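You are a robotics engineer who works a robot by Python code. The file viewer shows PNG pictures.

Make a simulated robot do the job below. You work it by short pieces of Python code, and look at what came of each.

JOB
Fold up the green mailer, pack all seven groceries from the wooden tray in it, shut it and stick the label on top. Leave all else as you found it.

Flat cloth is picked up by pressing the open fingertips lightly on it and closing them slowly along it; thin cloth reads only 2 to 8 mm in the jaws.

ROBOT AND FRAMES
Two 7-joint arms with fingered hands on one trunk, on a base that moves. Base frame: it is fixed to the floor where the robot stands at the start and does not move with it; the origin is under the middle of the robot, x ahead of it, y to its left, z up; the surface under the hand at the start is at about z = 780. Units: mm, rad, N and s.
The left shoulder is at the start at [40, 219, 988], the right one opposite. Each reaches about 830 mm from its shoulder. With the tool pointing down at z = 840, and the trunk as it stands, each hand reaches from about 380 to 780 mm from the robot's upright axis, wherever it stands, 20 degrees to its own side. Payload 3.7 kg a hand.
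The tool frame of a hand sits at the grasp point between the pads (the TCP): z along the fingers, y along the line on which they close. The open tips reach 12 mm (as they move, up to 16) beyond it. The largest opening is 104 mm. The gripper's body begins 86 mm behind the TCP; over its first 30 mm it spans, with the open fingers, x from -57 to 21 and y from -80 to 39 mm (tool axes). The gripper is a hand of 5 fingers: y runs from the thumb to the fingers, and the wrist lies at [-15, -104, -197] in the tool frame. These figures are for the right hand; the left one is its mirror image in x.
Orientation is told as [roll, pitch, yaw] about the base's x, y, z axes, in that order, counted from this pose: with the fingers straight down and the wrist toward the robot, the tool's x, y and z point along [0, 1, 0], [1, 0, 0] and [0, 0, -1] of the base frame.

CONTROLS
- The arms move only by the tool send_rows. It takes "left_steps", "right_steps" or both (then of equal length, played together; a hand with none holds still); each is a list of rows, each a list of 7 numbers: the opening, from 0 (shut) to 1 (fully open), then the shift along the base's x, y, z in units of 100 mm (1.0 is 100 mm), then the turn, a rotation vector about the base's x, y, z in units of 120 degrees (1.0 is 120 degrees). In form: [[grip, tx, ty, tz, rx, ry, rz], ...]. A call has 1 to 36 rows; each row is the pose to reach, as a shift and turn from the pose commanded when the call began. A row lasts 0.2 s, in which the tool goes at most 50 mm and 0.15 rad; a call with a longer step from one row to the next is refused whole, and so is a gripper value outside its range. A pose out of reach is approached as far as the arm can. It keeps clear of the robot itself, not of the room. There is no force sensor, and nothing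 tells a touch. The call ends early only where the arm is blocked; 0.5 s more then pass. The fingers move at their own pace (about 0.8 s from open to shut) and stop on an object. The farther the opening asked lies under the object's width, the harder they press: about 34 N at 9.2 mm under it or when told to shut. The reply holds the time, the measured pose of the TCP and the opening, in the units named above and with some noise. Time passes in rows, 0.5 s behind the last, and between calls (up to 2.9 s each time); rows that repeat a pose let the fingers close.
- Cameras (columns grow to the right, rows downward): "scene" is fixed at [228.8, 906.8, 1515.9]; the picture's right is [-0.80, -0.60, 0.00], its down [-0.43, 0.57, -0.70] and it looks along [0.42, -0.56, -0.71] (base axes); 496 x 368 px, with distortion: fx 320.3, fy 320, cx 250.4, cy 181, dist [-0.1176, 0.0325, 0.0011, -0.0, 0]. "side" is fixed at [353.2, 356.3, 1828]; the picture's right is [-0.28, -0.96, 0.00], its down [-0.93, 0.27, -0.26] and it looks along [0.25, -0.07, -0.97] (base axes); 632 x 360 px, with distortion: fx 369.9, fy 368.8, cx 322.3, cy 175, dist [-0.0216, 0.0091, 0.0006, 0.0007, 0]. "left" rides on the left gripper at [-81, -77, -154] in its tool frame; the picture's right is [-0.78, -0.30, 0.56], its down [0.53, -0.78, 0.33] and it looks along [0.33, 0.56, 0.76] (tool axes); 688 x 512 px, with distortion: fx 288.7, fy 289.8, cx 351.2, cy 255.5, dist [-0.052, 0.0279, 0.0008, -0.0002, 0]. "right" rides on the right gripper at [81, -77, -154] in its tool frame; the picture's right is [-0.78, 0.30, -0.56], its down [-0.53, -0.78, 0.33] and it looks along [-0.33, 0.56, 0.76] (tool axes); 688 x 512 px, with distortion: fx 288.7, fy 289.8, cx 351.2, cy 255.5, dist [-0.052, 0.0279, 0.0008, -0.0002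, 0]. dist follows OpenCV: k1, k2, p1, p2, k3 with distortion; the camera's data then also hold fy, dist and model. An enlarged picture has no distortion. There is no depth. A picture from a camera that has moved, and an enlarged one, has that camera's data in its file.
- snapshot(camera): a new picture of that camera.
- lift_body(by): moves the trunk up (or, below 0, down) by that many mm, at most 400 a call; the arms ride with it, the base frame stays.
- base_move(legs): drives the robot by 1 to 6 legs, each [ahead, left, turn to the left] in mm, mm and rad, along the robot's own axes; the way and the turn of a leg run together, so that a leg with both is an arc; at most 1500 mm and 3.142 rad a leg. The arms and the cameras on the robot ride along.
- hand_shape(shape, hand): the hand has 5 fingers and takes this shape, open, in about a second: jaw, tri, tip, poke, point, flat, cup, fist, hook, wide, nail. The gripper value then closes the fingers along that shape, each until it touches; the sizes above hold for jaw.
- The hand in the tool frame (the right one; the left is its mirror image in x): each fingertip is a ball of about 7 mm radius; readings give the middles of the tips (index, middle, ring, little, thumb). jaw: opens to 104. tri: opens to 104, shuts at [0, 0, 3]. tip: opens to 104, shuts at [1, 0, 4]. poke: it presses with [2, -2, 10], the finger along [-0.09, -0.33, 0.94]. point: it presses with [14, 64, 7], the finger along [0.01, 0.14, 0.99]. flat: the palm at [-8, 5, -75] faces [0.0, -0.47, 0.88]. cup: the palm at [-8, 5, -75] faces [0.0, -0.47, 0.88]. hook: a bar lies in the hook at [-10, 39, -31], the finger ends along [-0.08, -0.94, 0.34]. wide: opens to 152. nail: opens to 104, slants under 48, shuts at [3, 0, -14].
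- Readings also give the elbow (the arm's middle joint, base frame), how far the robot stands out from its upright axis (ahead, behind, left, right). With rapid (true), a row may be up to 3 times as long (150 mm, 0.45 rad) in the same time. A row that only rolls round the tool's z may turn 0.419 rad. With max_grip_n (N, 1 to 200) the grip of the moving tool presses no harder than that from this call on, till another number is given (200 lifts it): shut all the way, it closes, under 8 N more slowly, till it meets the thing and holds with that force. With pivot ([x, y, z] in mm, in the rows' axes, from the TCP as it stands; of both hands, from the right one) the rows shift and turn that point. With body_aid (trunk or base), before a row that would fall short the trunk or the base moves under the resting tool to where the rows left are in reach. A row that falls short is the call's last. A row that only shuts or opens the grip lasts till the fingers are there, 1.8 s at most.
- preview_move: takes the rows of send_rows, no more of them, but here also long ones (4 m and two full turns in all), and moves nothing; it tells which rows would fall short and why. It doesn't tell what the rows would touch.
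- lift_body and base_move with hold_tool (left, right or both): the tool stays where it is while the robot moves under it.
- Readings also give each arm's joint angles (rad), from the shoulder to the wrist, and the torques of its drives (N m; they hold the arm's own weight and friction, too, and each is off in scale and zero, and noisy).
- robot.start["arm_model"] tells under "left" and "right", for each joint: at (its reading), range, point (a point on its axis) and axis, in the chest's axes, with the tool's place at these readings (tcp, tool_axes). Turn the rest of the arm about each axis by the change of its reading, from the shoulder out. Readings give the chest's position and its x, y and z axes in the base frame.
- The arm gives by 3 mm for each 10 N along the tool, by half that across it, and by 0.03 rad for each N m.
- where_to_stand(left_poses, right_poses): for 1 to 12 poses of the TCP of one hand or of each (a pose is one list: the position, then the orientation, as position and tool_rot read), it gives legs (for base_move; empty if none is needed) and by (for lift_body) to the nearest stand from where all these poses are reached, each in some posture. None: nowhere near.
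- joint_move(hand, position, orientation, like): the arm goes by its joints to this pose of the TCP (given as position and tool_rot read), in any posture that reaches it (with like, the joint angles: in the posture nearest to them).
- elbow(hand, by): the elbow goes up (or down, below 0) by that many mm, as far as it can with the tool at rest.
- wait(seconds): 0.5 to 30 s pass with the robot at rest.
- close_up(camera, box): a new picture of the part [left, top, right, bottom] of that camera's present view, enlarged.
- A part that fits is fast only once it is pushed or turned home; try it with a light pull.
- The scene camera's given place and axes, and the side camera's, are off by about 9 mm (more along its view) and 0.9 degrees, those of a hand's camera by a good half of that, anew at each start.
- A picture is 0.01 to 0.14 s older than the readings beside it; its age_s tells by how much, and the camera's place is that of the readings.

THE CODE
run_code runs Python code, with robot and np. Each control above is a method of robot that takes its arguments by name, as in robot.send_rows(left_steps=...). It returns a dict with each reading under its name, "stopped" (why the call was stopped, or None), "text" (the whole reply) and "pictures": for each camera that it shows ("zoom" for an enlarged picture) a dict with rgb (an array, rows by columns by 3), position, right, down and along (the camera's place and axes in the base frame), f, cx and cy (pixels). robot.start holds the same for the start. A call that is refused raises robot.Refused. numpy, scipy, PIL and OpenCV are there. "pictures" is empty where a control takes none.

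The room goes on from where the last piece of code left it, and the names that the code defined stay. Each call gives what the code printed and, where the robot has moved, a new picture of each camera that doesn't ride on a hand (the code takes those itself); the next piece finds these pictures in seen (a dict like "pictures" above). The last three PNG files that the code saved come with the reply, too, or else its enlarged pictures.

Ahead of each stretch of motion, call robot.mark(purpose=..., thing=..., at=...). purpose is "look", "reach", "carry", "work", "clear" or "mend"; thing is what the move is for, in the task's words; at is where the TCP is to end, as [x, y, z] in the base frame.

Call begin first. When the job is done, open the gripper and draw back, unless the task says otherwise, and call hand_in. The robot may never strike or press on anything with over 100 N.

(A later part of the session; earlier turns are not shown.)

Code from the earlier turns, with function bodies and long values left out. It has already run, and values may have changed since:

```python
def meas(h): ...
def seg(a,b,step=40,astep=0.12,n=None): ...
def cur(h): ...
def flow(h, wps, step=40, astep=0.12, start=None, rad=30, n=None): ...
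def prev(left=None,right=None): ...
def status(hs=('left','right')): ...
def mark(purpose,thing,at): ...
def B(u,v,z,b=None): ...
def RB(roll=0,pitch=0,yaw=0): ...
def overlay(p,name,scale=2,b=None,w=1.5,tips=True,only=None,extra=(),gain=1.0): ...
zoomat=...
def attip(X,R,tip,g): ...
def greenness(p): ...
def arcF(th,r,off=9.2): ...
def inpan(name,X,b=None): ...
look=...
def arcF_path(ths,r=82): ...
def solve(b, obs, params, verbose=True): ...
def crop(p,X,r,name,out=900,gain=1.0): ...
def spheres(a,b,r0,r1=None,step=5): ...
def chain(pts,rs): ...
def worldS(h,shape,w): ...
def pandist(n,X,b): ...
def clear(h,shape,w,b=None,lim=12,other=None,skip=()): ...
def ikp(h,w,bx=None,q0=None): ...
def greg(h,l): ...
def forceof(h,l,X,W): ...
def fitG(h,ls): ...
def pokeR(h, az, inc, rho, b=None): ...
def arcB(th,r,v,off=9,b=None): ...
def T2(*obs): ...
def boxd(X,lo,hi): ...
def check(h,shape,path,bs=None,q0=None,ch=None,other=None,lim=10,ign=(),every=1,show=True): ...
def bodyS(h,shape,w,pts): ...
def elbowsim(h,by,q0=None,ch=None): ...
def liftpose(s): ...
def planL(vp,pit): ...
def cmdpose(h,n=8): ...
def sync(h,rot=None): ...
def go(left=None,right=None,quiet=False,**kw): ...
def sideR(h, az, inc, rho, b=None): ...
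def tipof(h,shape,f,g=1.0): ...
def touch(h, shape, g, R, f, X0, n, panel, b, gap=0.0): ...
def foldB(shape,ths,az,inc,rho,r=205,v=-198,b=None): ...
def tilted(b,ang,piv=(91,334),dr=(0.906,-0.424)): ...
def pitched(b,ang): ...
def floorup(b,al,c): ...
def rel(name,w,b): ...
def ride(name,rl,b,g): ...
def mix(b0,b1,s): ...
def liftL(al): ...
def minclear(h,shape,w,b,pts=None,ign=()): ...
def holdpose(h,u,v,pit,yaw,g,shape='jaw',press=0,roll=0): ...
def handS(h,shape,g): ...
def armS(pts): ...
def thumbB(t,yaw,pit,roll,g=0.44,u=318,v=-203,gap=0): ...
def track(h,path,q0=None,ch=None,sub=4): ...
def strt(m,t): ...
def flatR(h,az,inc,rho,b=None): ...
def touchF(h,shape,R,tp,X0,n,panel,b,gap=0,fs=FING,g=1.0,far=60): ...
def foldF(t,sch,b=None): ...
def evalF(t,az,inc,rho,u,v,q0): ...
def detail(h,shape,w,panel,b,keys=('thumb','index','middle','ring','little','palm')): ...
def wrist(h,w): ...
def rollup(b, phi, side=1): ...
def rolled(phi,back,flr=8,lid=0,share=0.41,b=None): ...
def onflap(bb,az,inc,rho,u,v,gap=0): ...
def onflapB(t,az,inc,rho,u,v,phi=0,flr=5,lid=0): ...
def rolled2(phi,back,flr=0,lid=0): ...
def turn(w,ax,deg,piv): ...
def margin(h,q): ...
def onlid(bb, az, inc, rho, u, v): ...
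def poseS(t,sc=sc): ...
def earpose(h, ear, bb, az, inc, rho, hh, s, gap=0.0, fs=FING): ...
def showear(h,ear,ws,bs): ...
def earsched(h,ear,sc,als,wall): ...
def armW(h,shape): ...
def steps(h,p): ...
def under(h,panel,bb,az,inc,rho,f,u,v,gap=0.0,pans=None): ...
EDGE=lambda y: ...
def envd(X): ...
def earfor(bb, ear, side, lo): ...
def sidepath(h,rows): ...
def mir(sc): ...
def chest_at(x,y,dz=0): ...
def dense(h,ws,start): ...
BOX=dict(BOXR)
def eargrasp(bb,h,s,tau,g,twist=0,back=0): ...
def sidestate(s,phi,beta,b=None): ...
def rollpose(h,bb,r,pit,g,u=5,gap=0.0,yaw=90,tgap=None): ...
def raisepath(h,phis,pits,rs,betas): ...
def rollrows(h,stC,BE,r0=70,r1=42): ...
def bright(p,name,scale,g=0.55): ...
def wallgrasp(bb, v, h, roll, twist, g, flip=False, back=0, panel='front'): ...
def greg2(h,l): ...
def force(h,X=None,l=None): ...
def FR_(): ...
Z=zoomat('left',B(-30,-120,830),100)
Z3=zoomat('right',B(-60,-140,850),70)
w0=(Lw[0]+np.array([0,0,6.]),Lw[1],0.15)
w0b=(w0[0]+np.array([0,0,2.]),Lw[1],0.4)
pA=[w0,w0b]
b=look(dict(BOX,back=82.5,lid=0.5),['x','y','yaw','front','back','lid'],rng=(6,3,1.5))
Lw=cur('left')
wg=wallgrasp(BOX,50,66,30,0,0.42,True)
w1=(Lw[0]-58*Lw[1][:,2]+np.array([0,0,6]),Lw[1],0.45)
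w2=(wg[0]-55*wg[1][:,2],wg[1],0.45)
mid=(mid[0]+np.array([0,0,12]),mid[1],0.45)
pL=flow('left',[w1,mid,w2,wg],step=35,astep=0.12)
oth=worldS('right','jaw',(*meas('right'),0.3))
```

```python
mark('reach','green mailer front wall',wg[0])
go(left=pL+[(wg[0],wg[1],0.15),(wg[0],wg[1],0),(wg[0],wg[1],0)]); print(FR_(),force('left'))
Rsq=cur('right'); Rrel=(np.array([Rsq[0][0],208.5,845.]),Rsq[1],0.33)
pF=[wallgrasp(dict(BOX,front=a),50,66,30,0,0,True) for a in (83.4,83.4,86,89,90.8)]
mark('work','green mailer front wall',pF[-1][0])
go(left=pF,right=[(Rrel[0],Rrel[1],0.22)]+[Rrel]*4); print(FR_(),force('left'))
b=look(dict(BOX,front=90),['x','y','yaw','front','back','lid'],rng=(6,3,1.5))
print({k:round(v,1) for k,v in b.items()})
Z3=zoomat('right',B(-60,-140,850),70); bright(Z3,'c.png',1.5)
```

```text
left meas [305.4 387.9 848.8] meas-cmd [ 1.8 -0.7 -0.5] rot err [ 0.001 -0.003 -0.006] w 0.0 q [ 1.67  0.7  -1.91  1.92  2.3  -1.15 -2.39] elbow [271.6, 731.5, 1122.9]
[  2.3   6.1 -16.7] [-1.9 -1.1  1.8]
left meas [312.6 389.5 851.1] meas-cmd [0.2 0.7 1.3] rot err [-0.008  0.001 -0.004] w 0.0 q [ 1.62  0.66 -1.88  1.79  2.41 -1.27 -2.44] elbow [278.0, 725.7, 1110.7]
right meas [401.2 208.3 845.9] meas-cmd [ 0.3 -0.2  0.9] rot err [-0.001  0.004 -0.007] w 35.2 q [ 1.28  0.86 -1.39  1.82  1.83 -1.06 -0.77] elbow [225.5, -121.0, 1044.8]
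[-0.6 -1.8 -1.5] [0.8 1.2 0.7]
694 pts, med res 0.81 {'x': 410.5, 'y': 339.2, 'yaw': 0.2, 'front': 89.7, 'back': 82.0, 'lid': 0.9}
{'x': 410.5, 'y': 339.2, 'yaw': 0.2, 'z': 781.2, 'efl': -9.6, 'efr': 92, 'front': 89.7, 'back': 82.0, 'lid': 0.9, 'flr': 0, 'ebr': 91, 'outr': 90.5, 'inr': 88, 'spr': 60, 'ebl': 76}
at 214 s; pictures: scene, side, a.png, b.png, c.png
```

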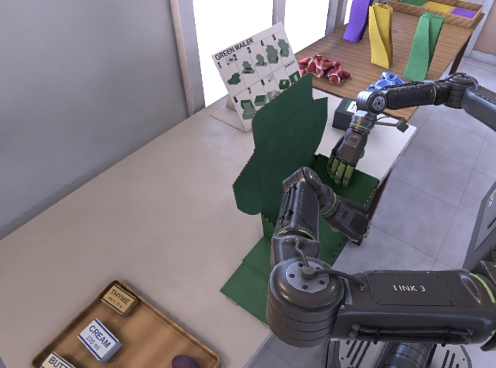

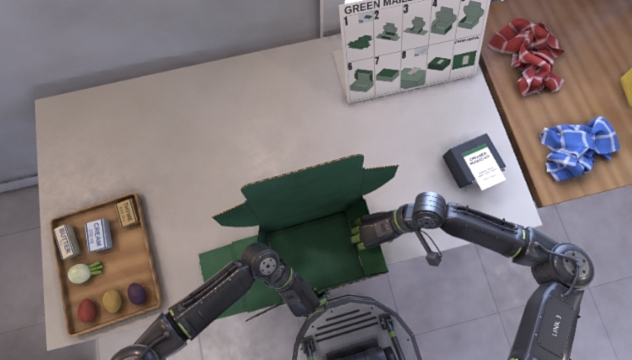

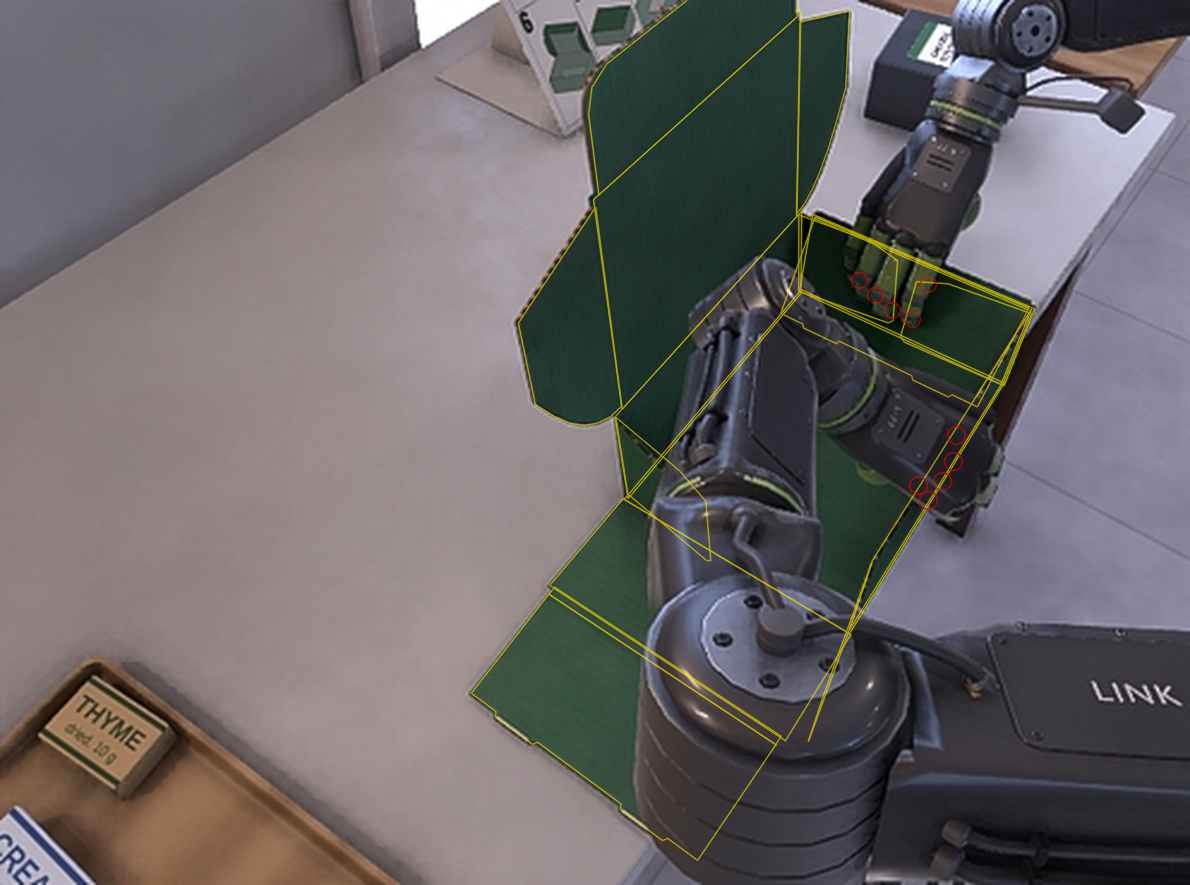

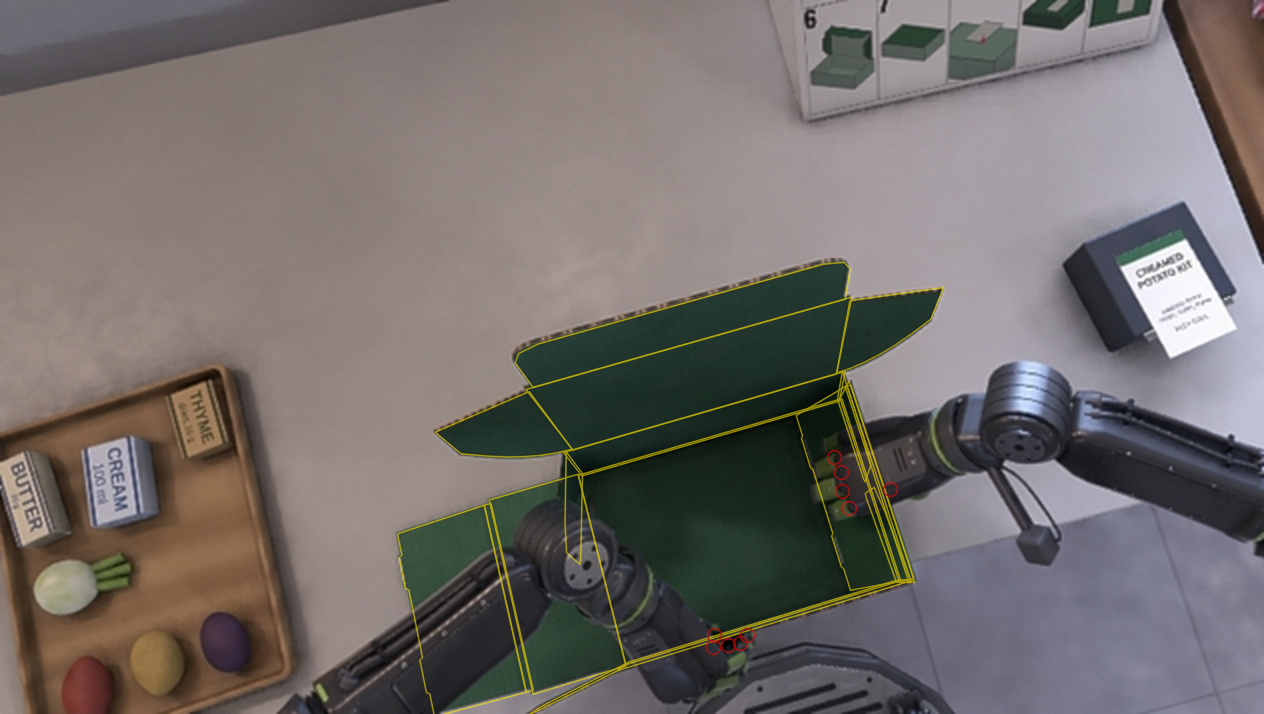

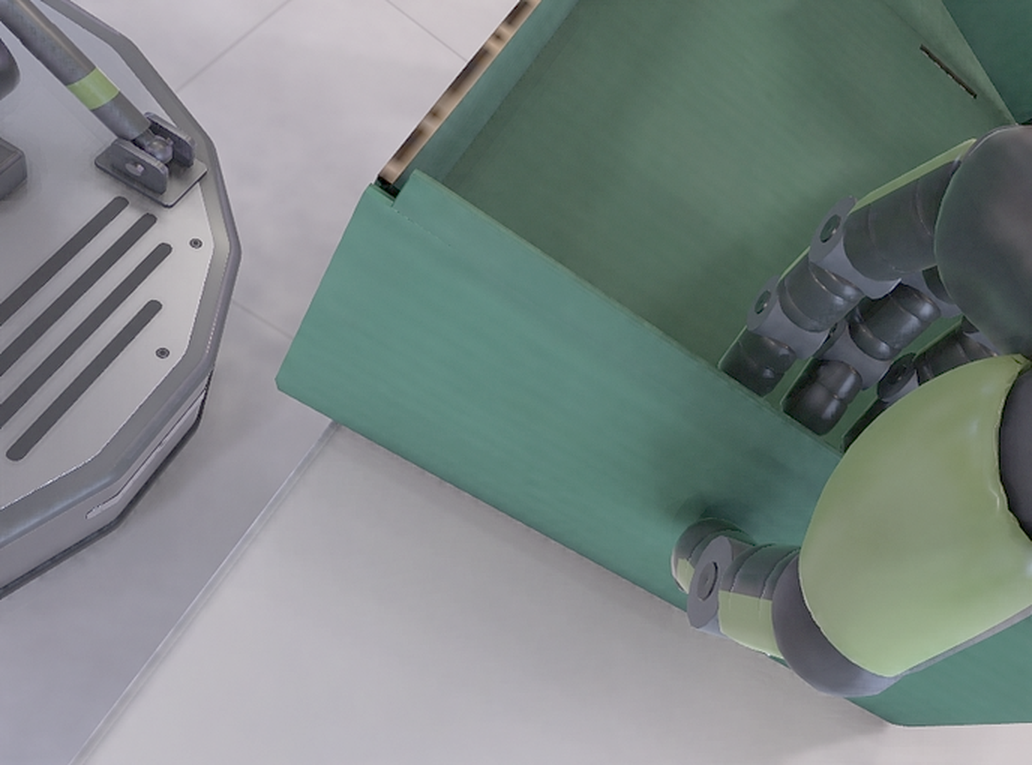

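```python
BOX.update(b)
Rr=cur('right'); Lw=cur('left')
Rsq=(np.array([402.,216.,828.]),Rr[1],0.15)
pR=[(Rr[0]+np.array([0,0.5,-2]),Rr[1],0.15)]+seg((Rr[0]+np.array([0,0.5,-2]),Rr[1],0.15),Rsq,n=2)+[Rsq]
mark('work','green mailer right side wall',Rsq[0])
go(right=pR); F=FR_(); print(F,force('left'))
if F[1]>7.5 and F[2]<-20:
    mark('clear','green mailer front wall',Lw[0])
    go(left=[(Lw[0],Lw[1],0.2),(Lw[0]+np.array([0,0,3.]),Lw[1],0.4)]); print(FR_(),force('left'))
b=look(dict(BOX),['x','y','yaw','front','back','lid'],rng=(6,3,1.5))
print({k:round(v,1) for k,v in b.items()})
Z3=zoomat('right',B(-60,-140,850),70); bright(Z3,'c.png',1.5)
```

```text
right meas [405.4 211.1 831.2] meas-cmd [ 3.4 -4.9  3.2] rot err [-0.007 -0.002 -0.009] w 22.4 q [ 1.25  0.84 -1.4   1.79  1.8  -1.04 -0.78] elbow [229.9, -118.3, 1037.9]
[-3.4 10.  -7.8] [ 5.8 -5.4  2.2]
668 pts, med res 0.72 {'x': 409.6, 'y': 346.3, 'yaw': 2.4, 'front': 90.9, 'back': 82.9, 'lid': 1.1}
{'x': 409.6, 'y': 346.3, 'yaw': 2.4, 'z': 781.2, 'efl': -9.6, 'efr': 92, 'front': 90.9, 'back': 82.9, 'lid': 1.1, 'flr': 0, 'ebr': 91, 'outr': 90.5, 'inr': 88, 'spr': 60, 'ebl': 76}
at 215 s; pictures: scene, side, a.png, b.png, c.png
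```

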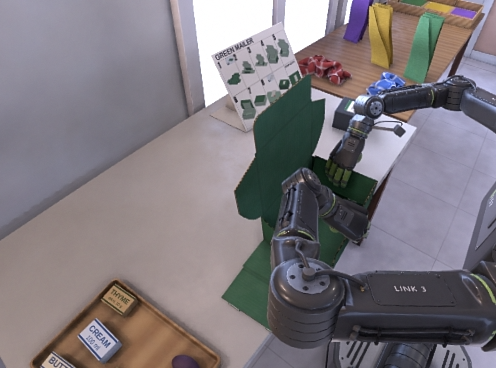

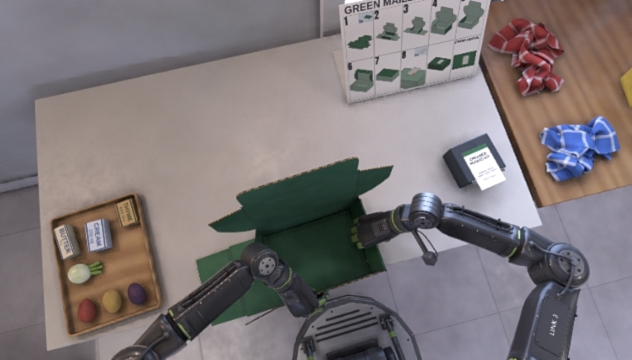

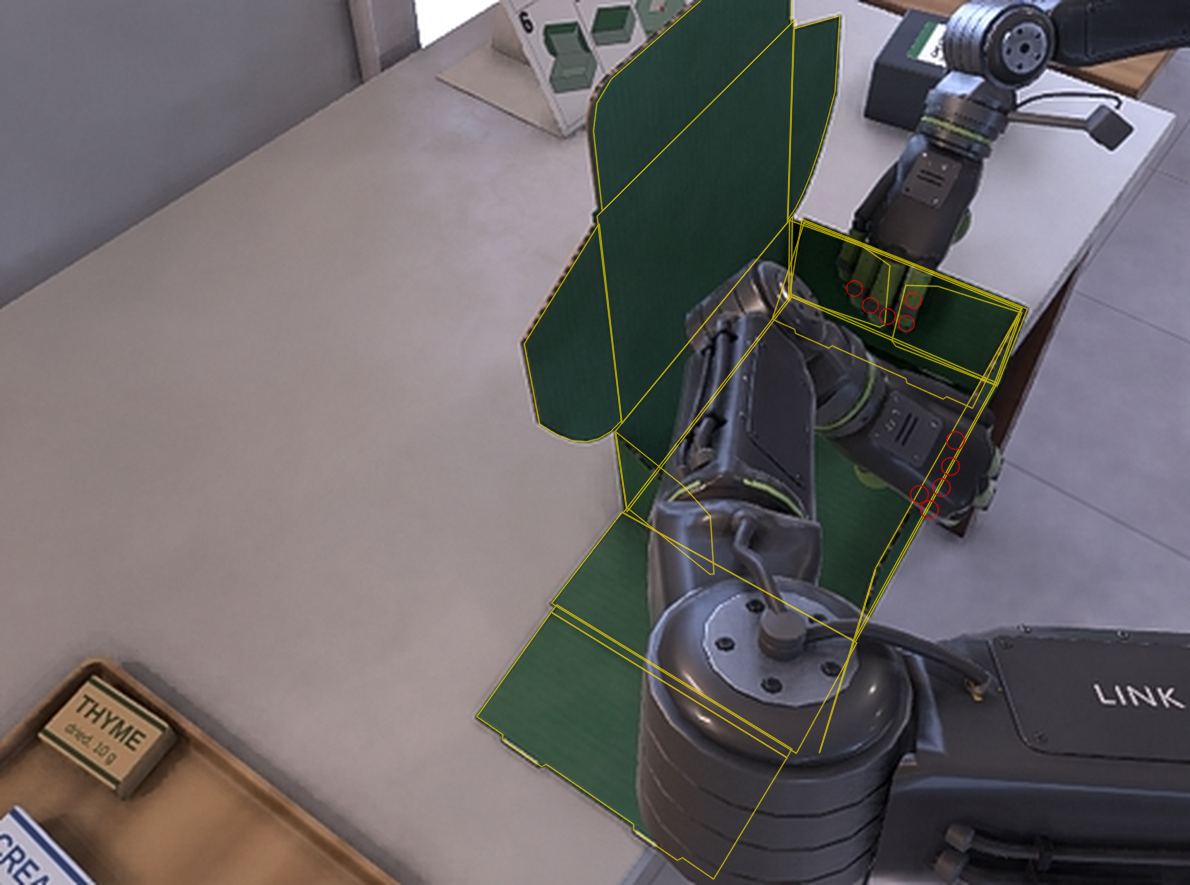

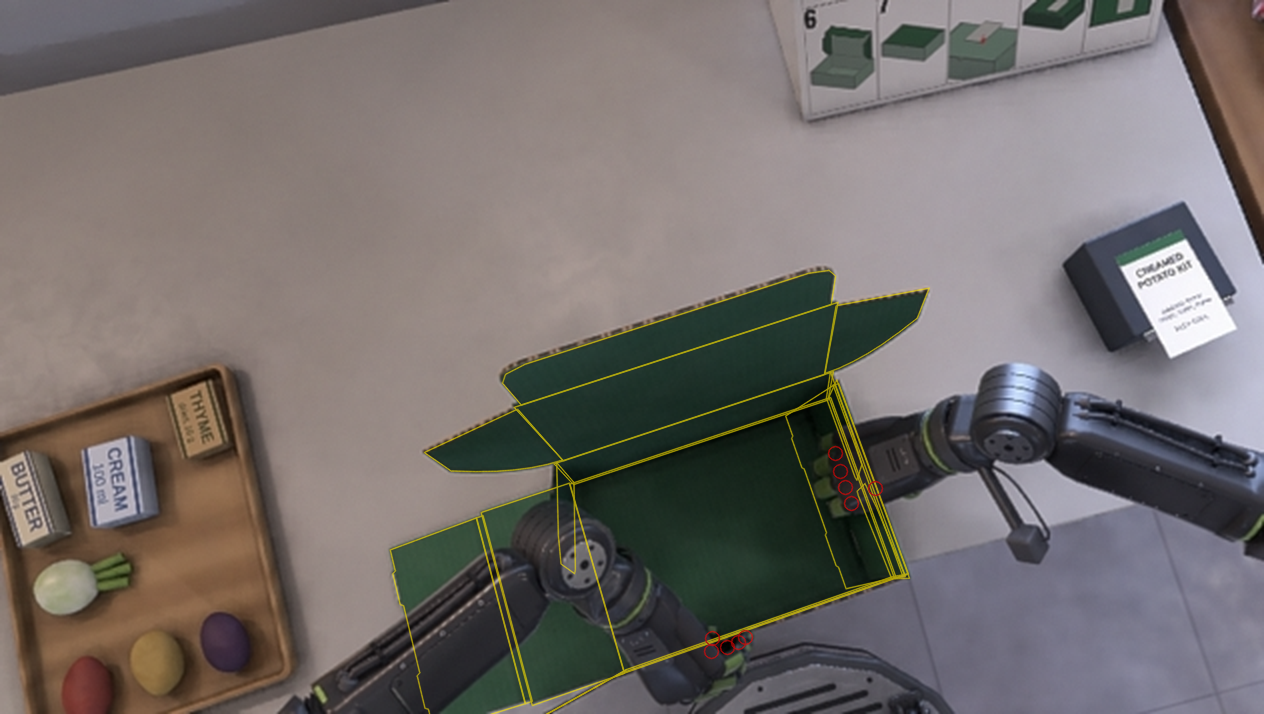

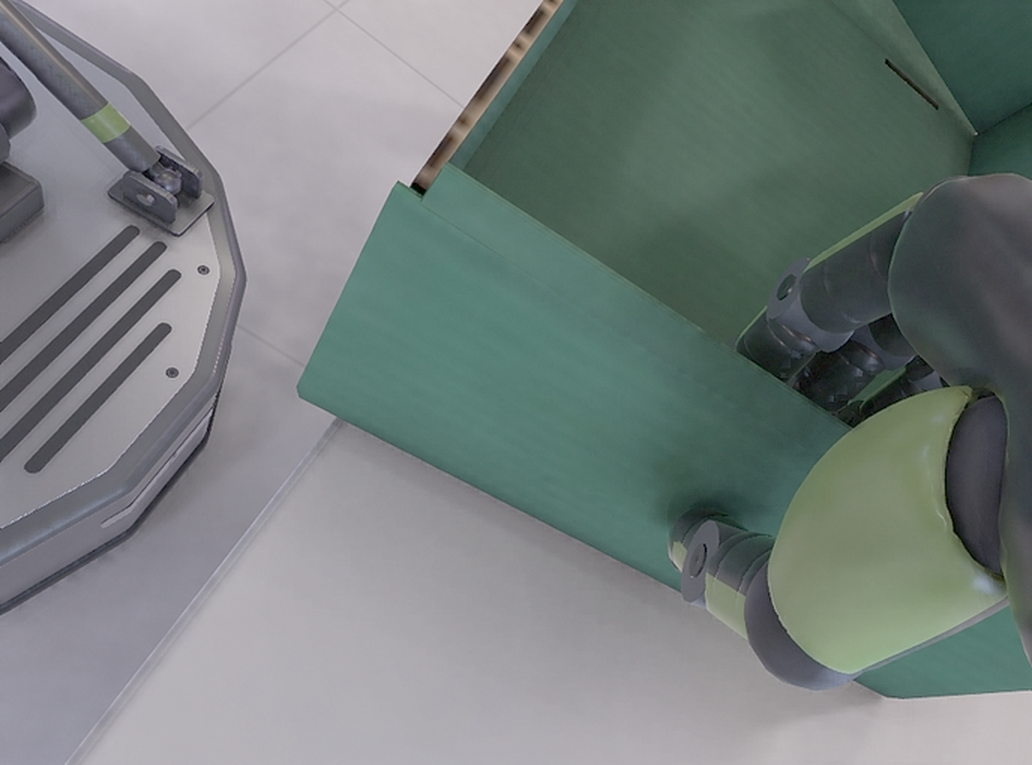

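```python
BOX.update(b); BOX.update(spr=62,inr=101)
Z=zoomat('scene',B(-30,-130,820),70); bright(Z,'a.png',1.6); overlay(Z,'b.png',1.6,b=BOX)
Z2=zoomat('left',B(-50,-130,810),60); bright(Z2,'c.png',1.6)
Pm,Rm=meas('right')
for dz in (0,-10,-20,-25):
    for g in (0.1,0.2):
        w=(Pm+np.array([0,-4,dz]),Rm,g); print(dz,g,detail('right','jaw',w,'spr',dict(BOX,inr=118),keys=('thumb','index','middle','palm')))
```

```text
0 0.1 [('thumb', np.float64(7.1), 7, 19, [-11.0, -221.0, -11.0]), ('index', np.float64(13.7), 7, 20, [-18.0, -263.0, 12.0]), ('middle', np.float64(25.0), 6, 21, [0.0, -275.0, 12.0]), ('palm', np.float64(26.4), 30, 40, [32.0, -276.0, -28.0])]
0 0.2 [('thumb', np.float64(9.3), 6, 19, [-11.0, -221.0, -17.0]), ('index', np.float64(15.5), 6, 17, [-18.0, -265.0, 12.0]), ('middle', np.float64(26.8), 6, 20, [0.0, -277.0, 13.0]), ('palm', np.float64(26.4), 30, 40, [32.0, -276.0, -28.0])]
-10 0.1 [('thumb', np.float64(5.4), 5, 19, [-11.0, -221.0, -11.0]), ('index', np.float64(14.8), 5, 20, [-19.0, -264.0, 13.0]), ('middle', np.float64(23.8), 4, 21, [-0.0, -274.0, 12.0]), ('palm', np.float64(17.1), 31, 40, [30.0, -266.0, -26.0])]
-10 0.2 [('thumb', np.float64(7.2), 4, 19, [-11.0, -222.0, -17.0]), ('index', np.float64(16.0), 5, 17, [-19.0, -263.0, 16.0]), ('middle', np.float64(25.0), 4, 20, [-0.0, -275.0, 12.0]), ('palm', np.float64(17.1), 31, 40, [30.0, -266.0, -26.0])]
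-20 0.1 [('thumb', np.float64(3.7), 3, 19, [-11.0, -221.0, -12.0]), ('index', np.float64(15.9), 3, 20, [-20.0, -265.0, 13.0]), ('middle', np.float64(22.5), 2, 21, [-1.0, -273.0, 11.0]), ('palm', np.float64(7.6), 31, 40, [30.0, -262.0, -17.0])]
-20 0.2 [('thumb', np.float64(5.0), 3, 19, [-11.0, -220.0, -12.0]), ('index', np.float64(16.5), 3, 17, [-20.0, -264.0, 15.0]), ('middle', np.float64(23.1), 2, 20, [-1.0, -274.0, 11.0]), ('palm', np.float64(7.6), 31, 40, [30.0, -262.0, -17.0])]
-25 0.1 [('thumb', np.float64(2.9), 2, 19, [-11.0, -221.0, -12.0]), ('index', np.float64(16.4), 2, 20, [-20.0, -265.0, 14.0]), ('middle', np.float64(21.9), 1, 21, [-1.0, -272.0, 11.0]), ('palm', np.float64(3.1), 31, 40, [30.0, -260.0, -13.0])]
-25 0.2 [('thumb', np.float64(3.9), 2, 19, [-11.0, -220.0, -12.0]), ('index', np.float64(16.8), 2, 17, [-20.0, -265.0, 15.0]), ('middle', np.float64(22.2), 1, 20, [-1.0, -273.0, 11.0]), ('palm', np.float64(3.1), 31, 40, [30.0, -260.0, -13.0])]
at 215 s; pictures: a.png, b.png, c.png
```

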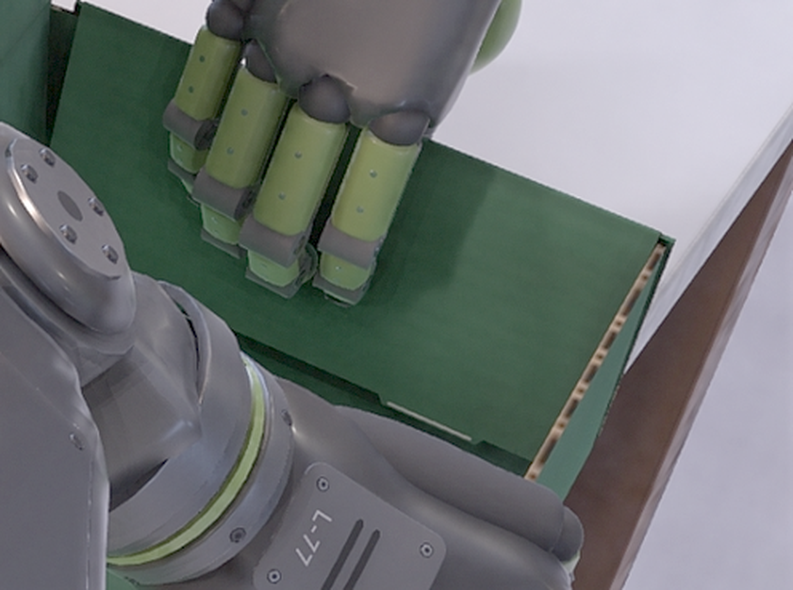

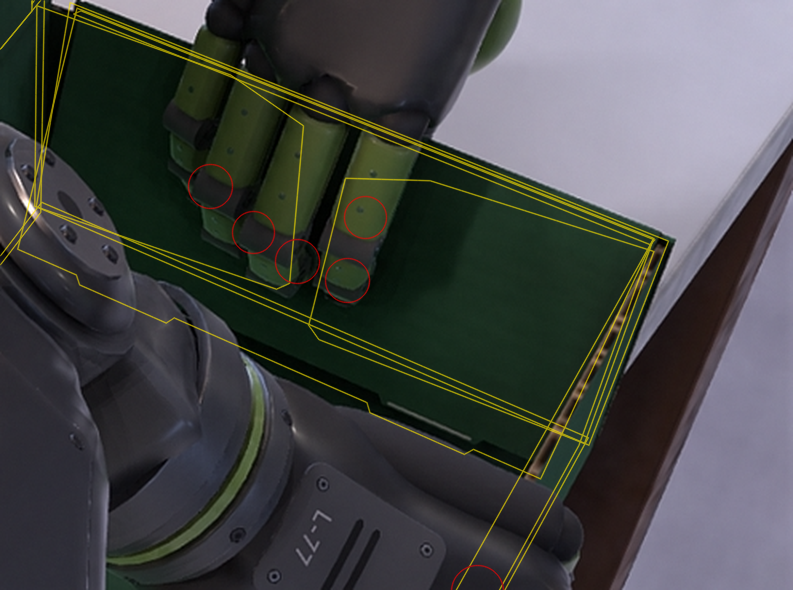

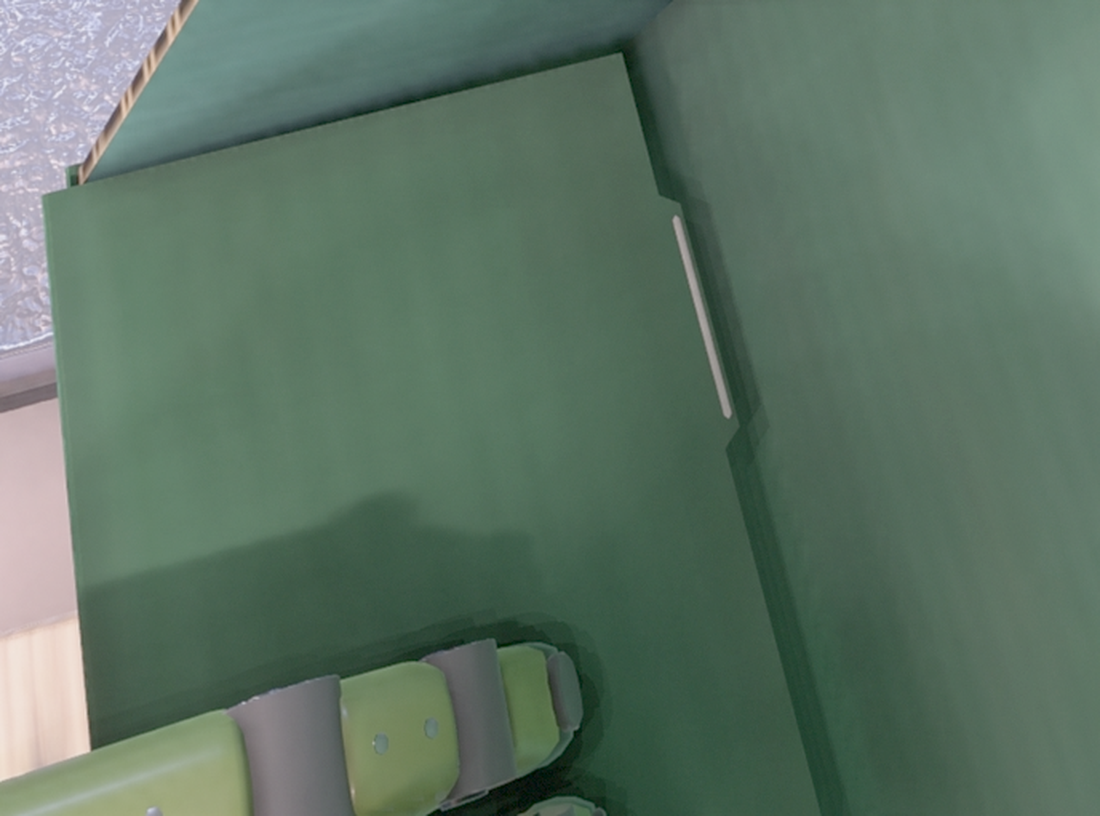

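```python
Rr=cur('right'); Rsq=(np.array([405.,208.,814.]),RB(0,0,90),0.0)
pR=seg(Rr,Rsq,n=3)+[Rsq]
mark('work','green mailer right inner wall',Rsq[0])
go(right=pR); print(FR_(),force('left'))
b=look(dict(BOX,inr=112),['x','y','yaw','front','back','lid'],rng=(6,3,1.5))
print({k:round(v,1) for k,v in b.items()})
Z=zoomat('scene',B(-30,-130,820),70); bright(Z,'a.png',1.6)
Z2=zoomat('left',B(-50,-130,810),60); bright(Z2,'c.png',1.6)
```

```text
right meas [406.6 208.6 826.2] meas-cmd [ 1.6  0.6 12.2] rot err [ 0.005 -0.009 -0.001] w 21.7 q [ 1.25  0.83 -1.4   1.77  1.8  -1.06 -0.83] elbow [229.3, -114.2, 1033.3]
[  3.4   5.4 -25.6] [-1.3 -5.9  0.8]
674 pts, med res 0.67 {'x': 409.8, 'y': 346.3, 'yaw': 2.4, 'front': 91.4, 'back': 83.2, 'lid': 0.8}
{'x': 409.8, 'y': 346.3, 'yaw': 2.4, 'z': 781.2, 'efl': -9.6, 'efr': 92, 'front': 91.4, 'back': 83.2, 'lid': 0.8, 'flr': 0, 'ebr': 91, 'outr': 90.5, 'inr': 112, 'spr': 62, 'ebl': 76}
at 216 s; pictures: scene, side, b.png, a.png, c.png
```

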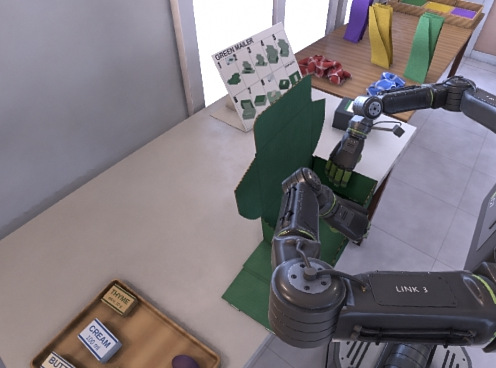

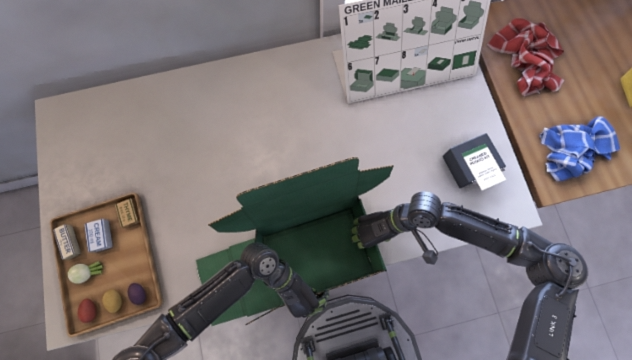

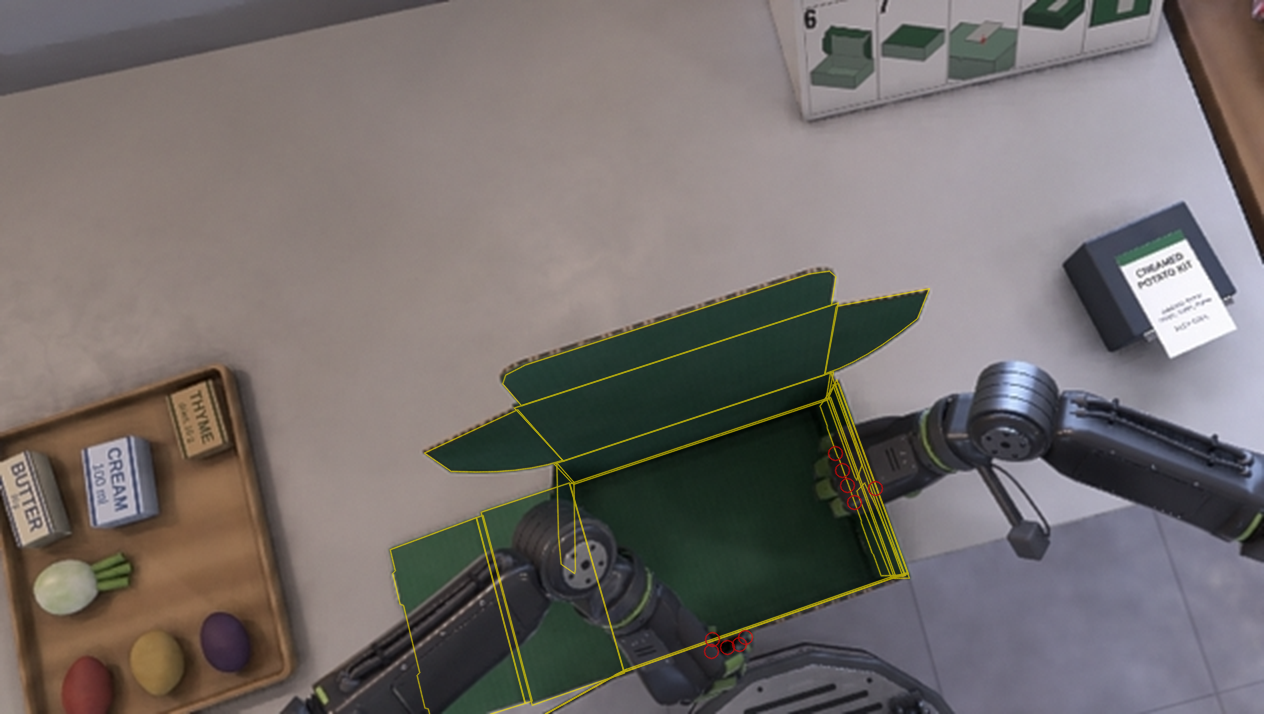

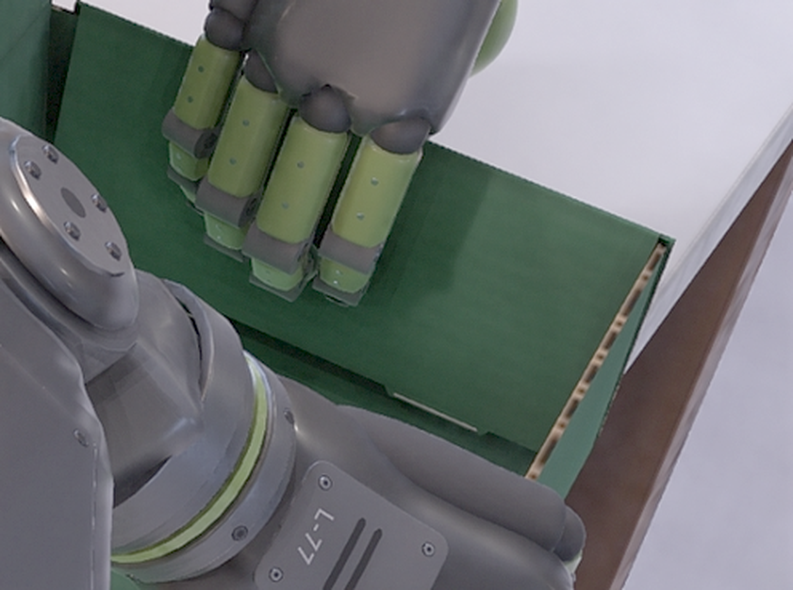

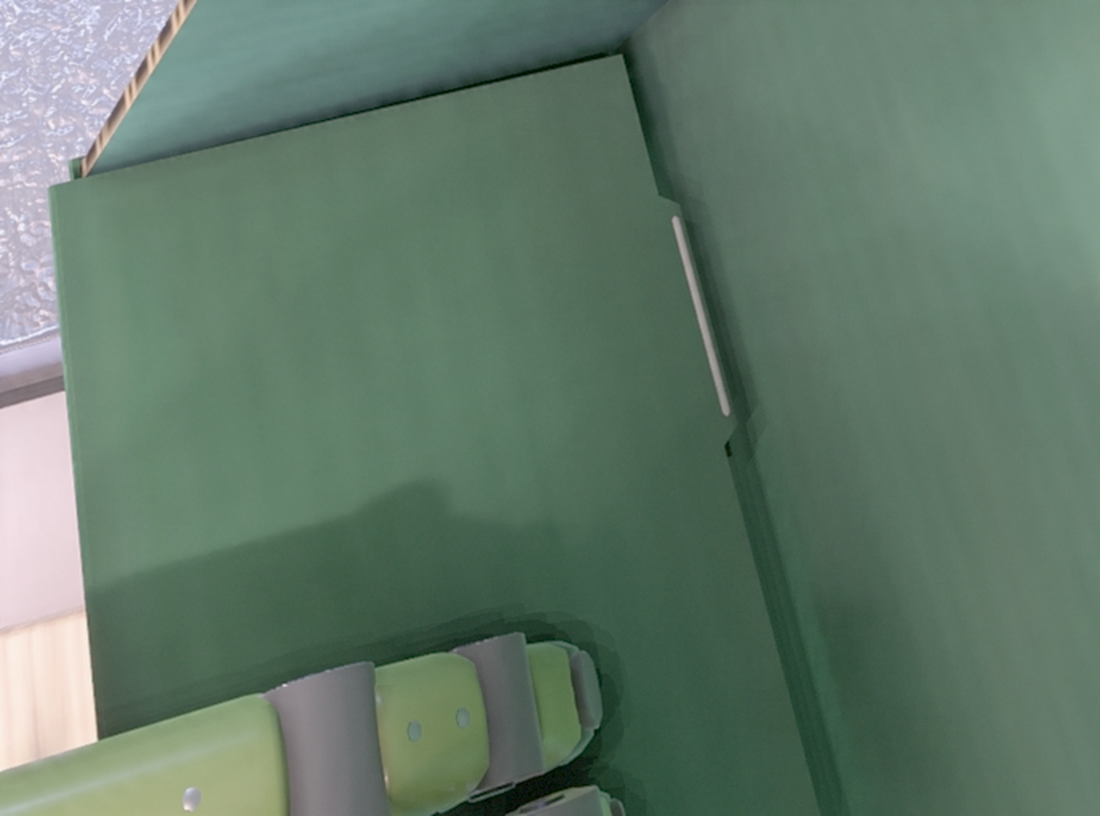

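```python
BOX.update(b); BOX.update(spr=62,inr=106)
Rr=cur('right'); Lw=cur('left'); Rsq=(Rr[0]+np.array([-1.5,5.,-4.]),Rr[1],0.0)
mark('clear','green mailer front wall',Lw[0])
go(left=[Lw,Lw,(Lw[0]+np.array([-1,2,1.]),Lw[1],0.2),(Lw[0]+np.array([-1,4,4.]),Lw[1],0.4)],right=[Rsq]*4); print(FR_(),force('left'))
b=look(dict(BOX),['x','y','yaw','front','back','lid'],rng=(6,3,1.5))
print({k:round(v,1) for k,v in b.items()}); BOX.update(b); BOX['ebl']=71
Lw=cur('left'); wg=eargrasp(BOX,58,68,24,0.45)
w1=(Lw[0]-50*Lw[1][:,2]+np.array([0,0,5]),Lw[1],0.45); w2=(wg[0]-58*wg[1][:,2],wg[1],0.5)
mid=seg(w1,w2,n=2)[0]; mid=(mid[0]+np.array([0,0,15]),mid[1],0.5)
pL=flow('left',[w1,mid,w2,wg],step=38,astep=0.135)
tr=check('left','jaw',pL,BOX,other=worldS('right','jaw',(*meas('right'),0.2))); steps('left',pL)
```

```text
left meas [310.5 392.8 853.3] meas-cmd [-0.9  0.  -0.5] rot err [-0.     0.003 -0.006] w 42.9 q [ 1.63  0.67 -1.89  1.78  2.41 -1.28 -2.45] elbow [275.9, 728.1, 1113.2]
right meas [406.5 209.9 825.4] meas-cmd [ 3.  -3.1 15.4] rot err [ 0.005 -0.013 -0.007] w 20.9 q [ 1.25  0.83 -1.4   1.77  1.79 -1.05 -0.82] elbow [232.7, -116.1, 1033.4]
[  3.1  13.  -31.3] [-0.3 -0.1 -0.6]
665 pts, med res 0.7 {'x': 409.8, 'y': 346.8, 'yaw': 2.5, 'front': 91.3, 'back': 83.4, 'lid': 0.6}
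{'x': 409.8, 'y': 346.8, 'yaw': 2.5, 'z': 781.2, 'efl': -9.6, 'efr': 92, 'front': 91.3, 'back': 83.4, 'lid': 0.6, 'flr': 0, 'ebr': 91, 'outr': 90.5, 'inr': 106, 'spr': 62, 'ebl': 76}
left 13 rows; maxerr 0.0 margin [1.08 1.11 0.51 0.69 0.36 0.64 0.56] elbow z min 1123 end q [ 1.76  0.98 -2.05  1.72  2.36 -0.8  -1.66] 
    []
steps [22, 35, 17, 16, 16, 16, 16, 16, 16, 16, 19, 37, 15] [0.0, 0.06, 0.13, 0.13, 0.13, 0.13, 0.13, 0.13, 0.13, 0.13, 0.13, 0.03, 0.0]
at 218 s; pictures: scene, side, a.png, b.png
```

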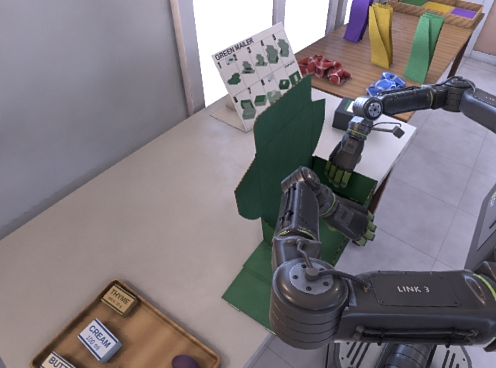

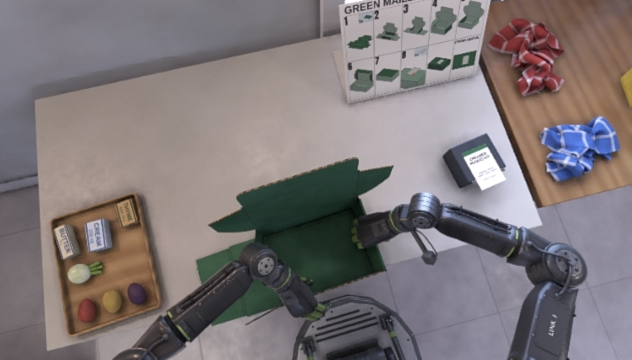

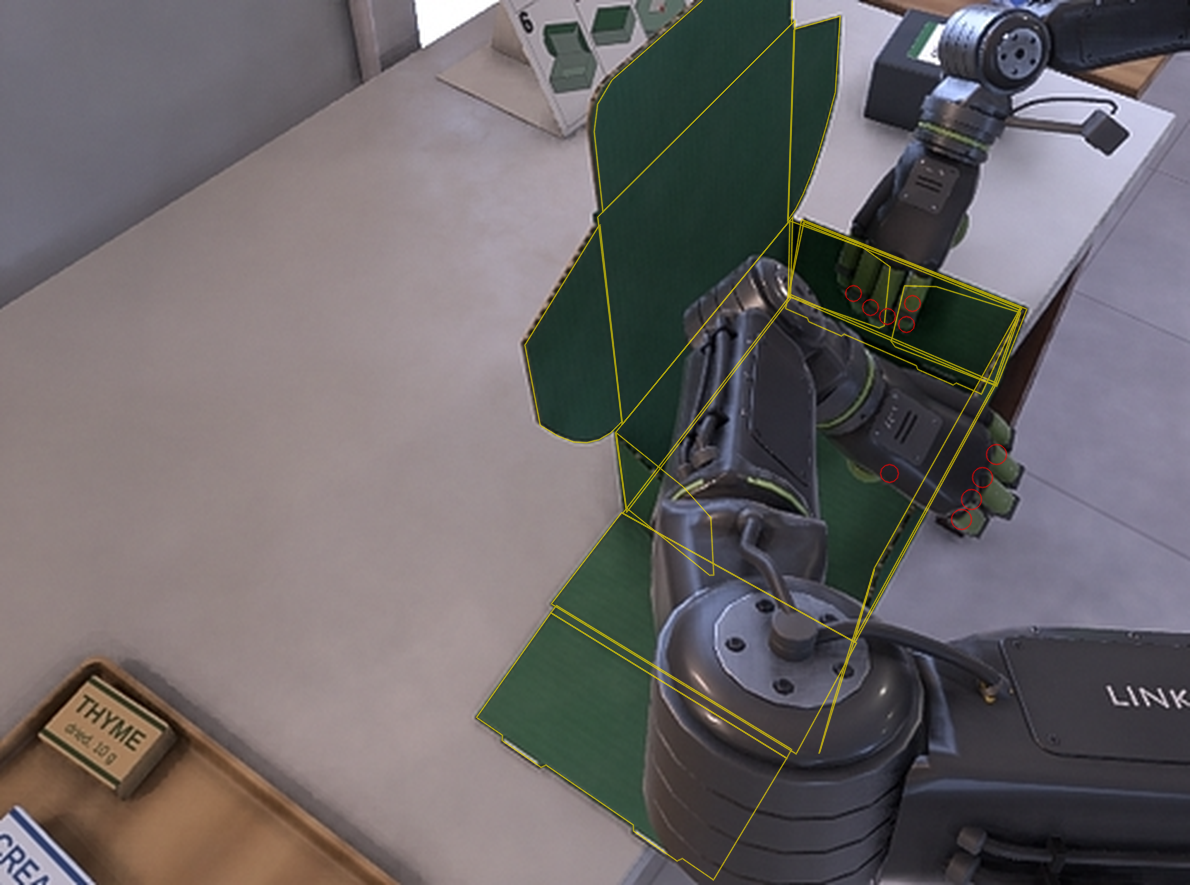

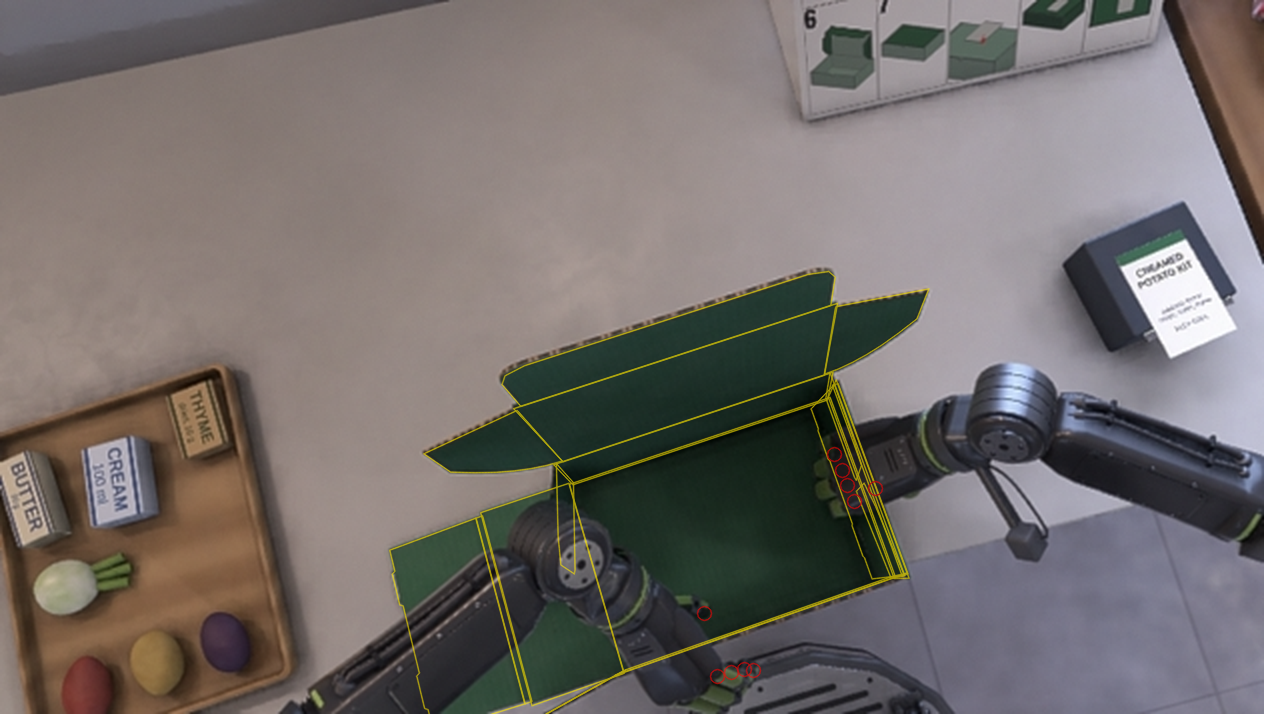

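```python
mark('reach','green mailer left back ear',wg[0])
pE=[eargrasp(dict(BOX,back=t),58,68,24,0) for t in (86,90.5)]
pE+=[(pE[-1][0]+np.array([0,0,-d]),pE[-1][1],0) for d in (8,16)]
go(left=pL+[(wg[0],wg[1],0.15),(wg[0],wg[1],0.0),(wg[0],wg[1],0.0)]); print(FR_(),force('left'))
mark('work','green mailer back wall',pE[-1][0])
go(left=pE); status(['right']); print(FR_(),force('left'))
b=look(dict(BOX,back=86),['x','y','yaw','front','back','lid'],rng=(12,8,5,3,1.5))
print({k:round(v,1) for k,v in b.items()})
Z2=zoomat('left',B(-30,-130,810),70); bright(Z2,'c.png',1.6)
```

```text
left meas [441.9 510.9 850.2] meas-cmd [0.5 0.4 1.1] rot err [-0.008  0.001 -0.005] w 8.2 q [ 1.76  0.98 -2.04  1.72  2.36 -0.81 -1.66] elbow [207.3, 799.0, 1130.4]
[  1.6   7.9 -24.7] [-3.1 -0.1 -0.9]
left meas [438.2 509.4 843.5] meas-cmd [ 4.8 -0.8 18.1] rot err [-0.021 -0.022  0.005] w 6.4 q [ 1.76  1.04 -2.08  1.84  2.26 -0.63 -1.68] elbow [189.1, 811.5, 1124.7]
right meas [407.3 211.8 821.6] meas-cmd [ 3.8 -1.2 11.6] rot err [ 0.007 -0.014 -0.006] w 15.6 q [ 1.25  0.82 -1.42  1.76  1.8  -1.04 -0.82] elbow [230.3, -113.8, 1032.8]
[ -2.    5.  -21.5] [ -2.9  -3.  -33.3]
721 pts, med res 0.88 {'x': 409.0, 'y': 353.3, 'yaw': 2.4, 'front': 90.7, 'back': 83.4, 'lid': 0.8}
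{'x': 409.0, 'y': 353.3, 'yaw': 2.4, 'z': 781.2, 'efl': -9.6, 'efr': 92, 'front': 90.7, 'back': 83.4, 'lid': 0.8, 'flr': 0, 'ebr': 91, 'outr': 90.5, 'inr': 106, 'spr': 62, 'ebl': 71}
at 224 s; pictures: scene, side, a.png, b.png, c.png
```

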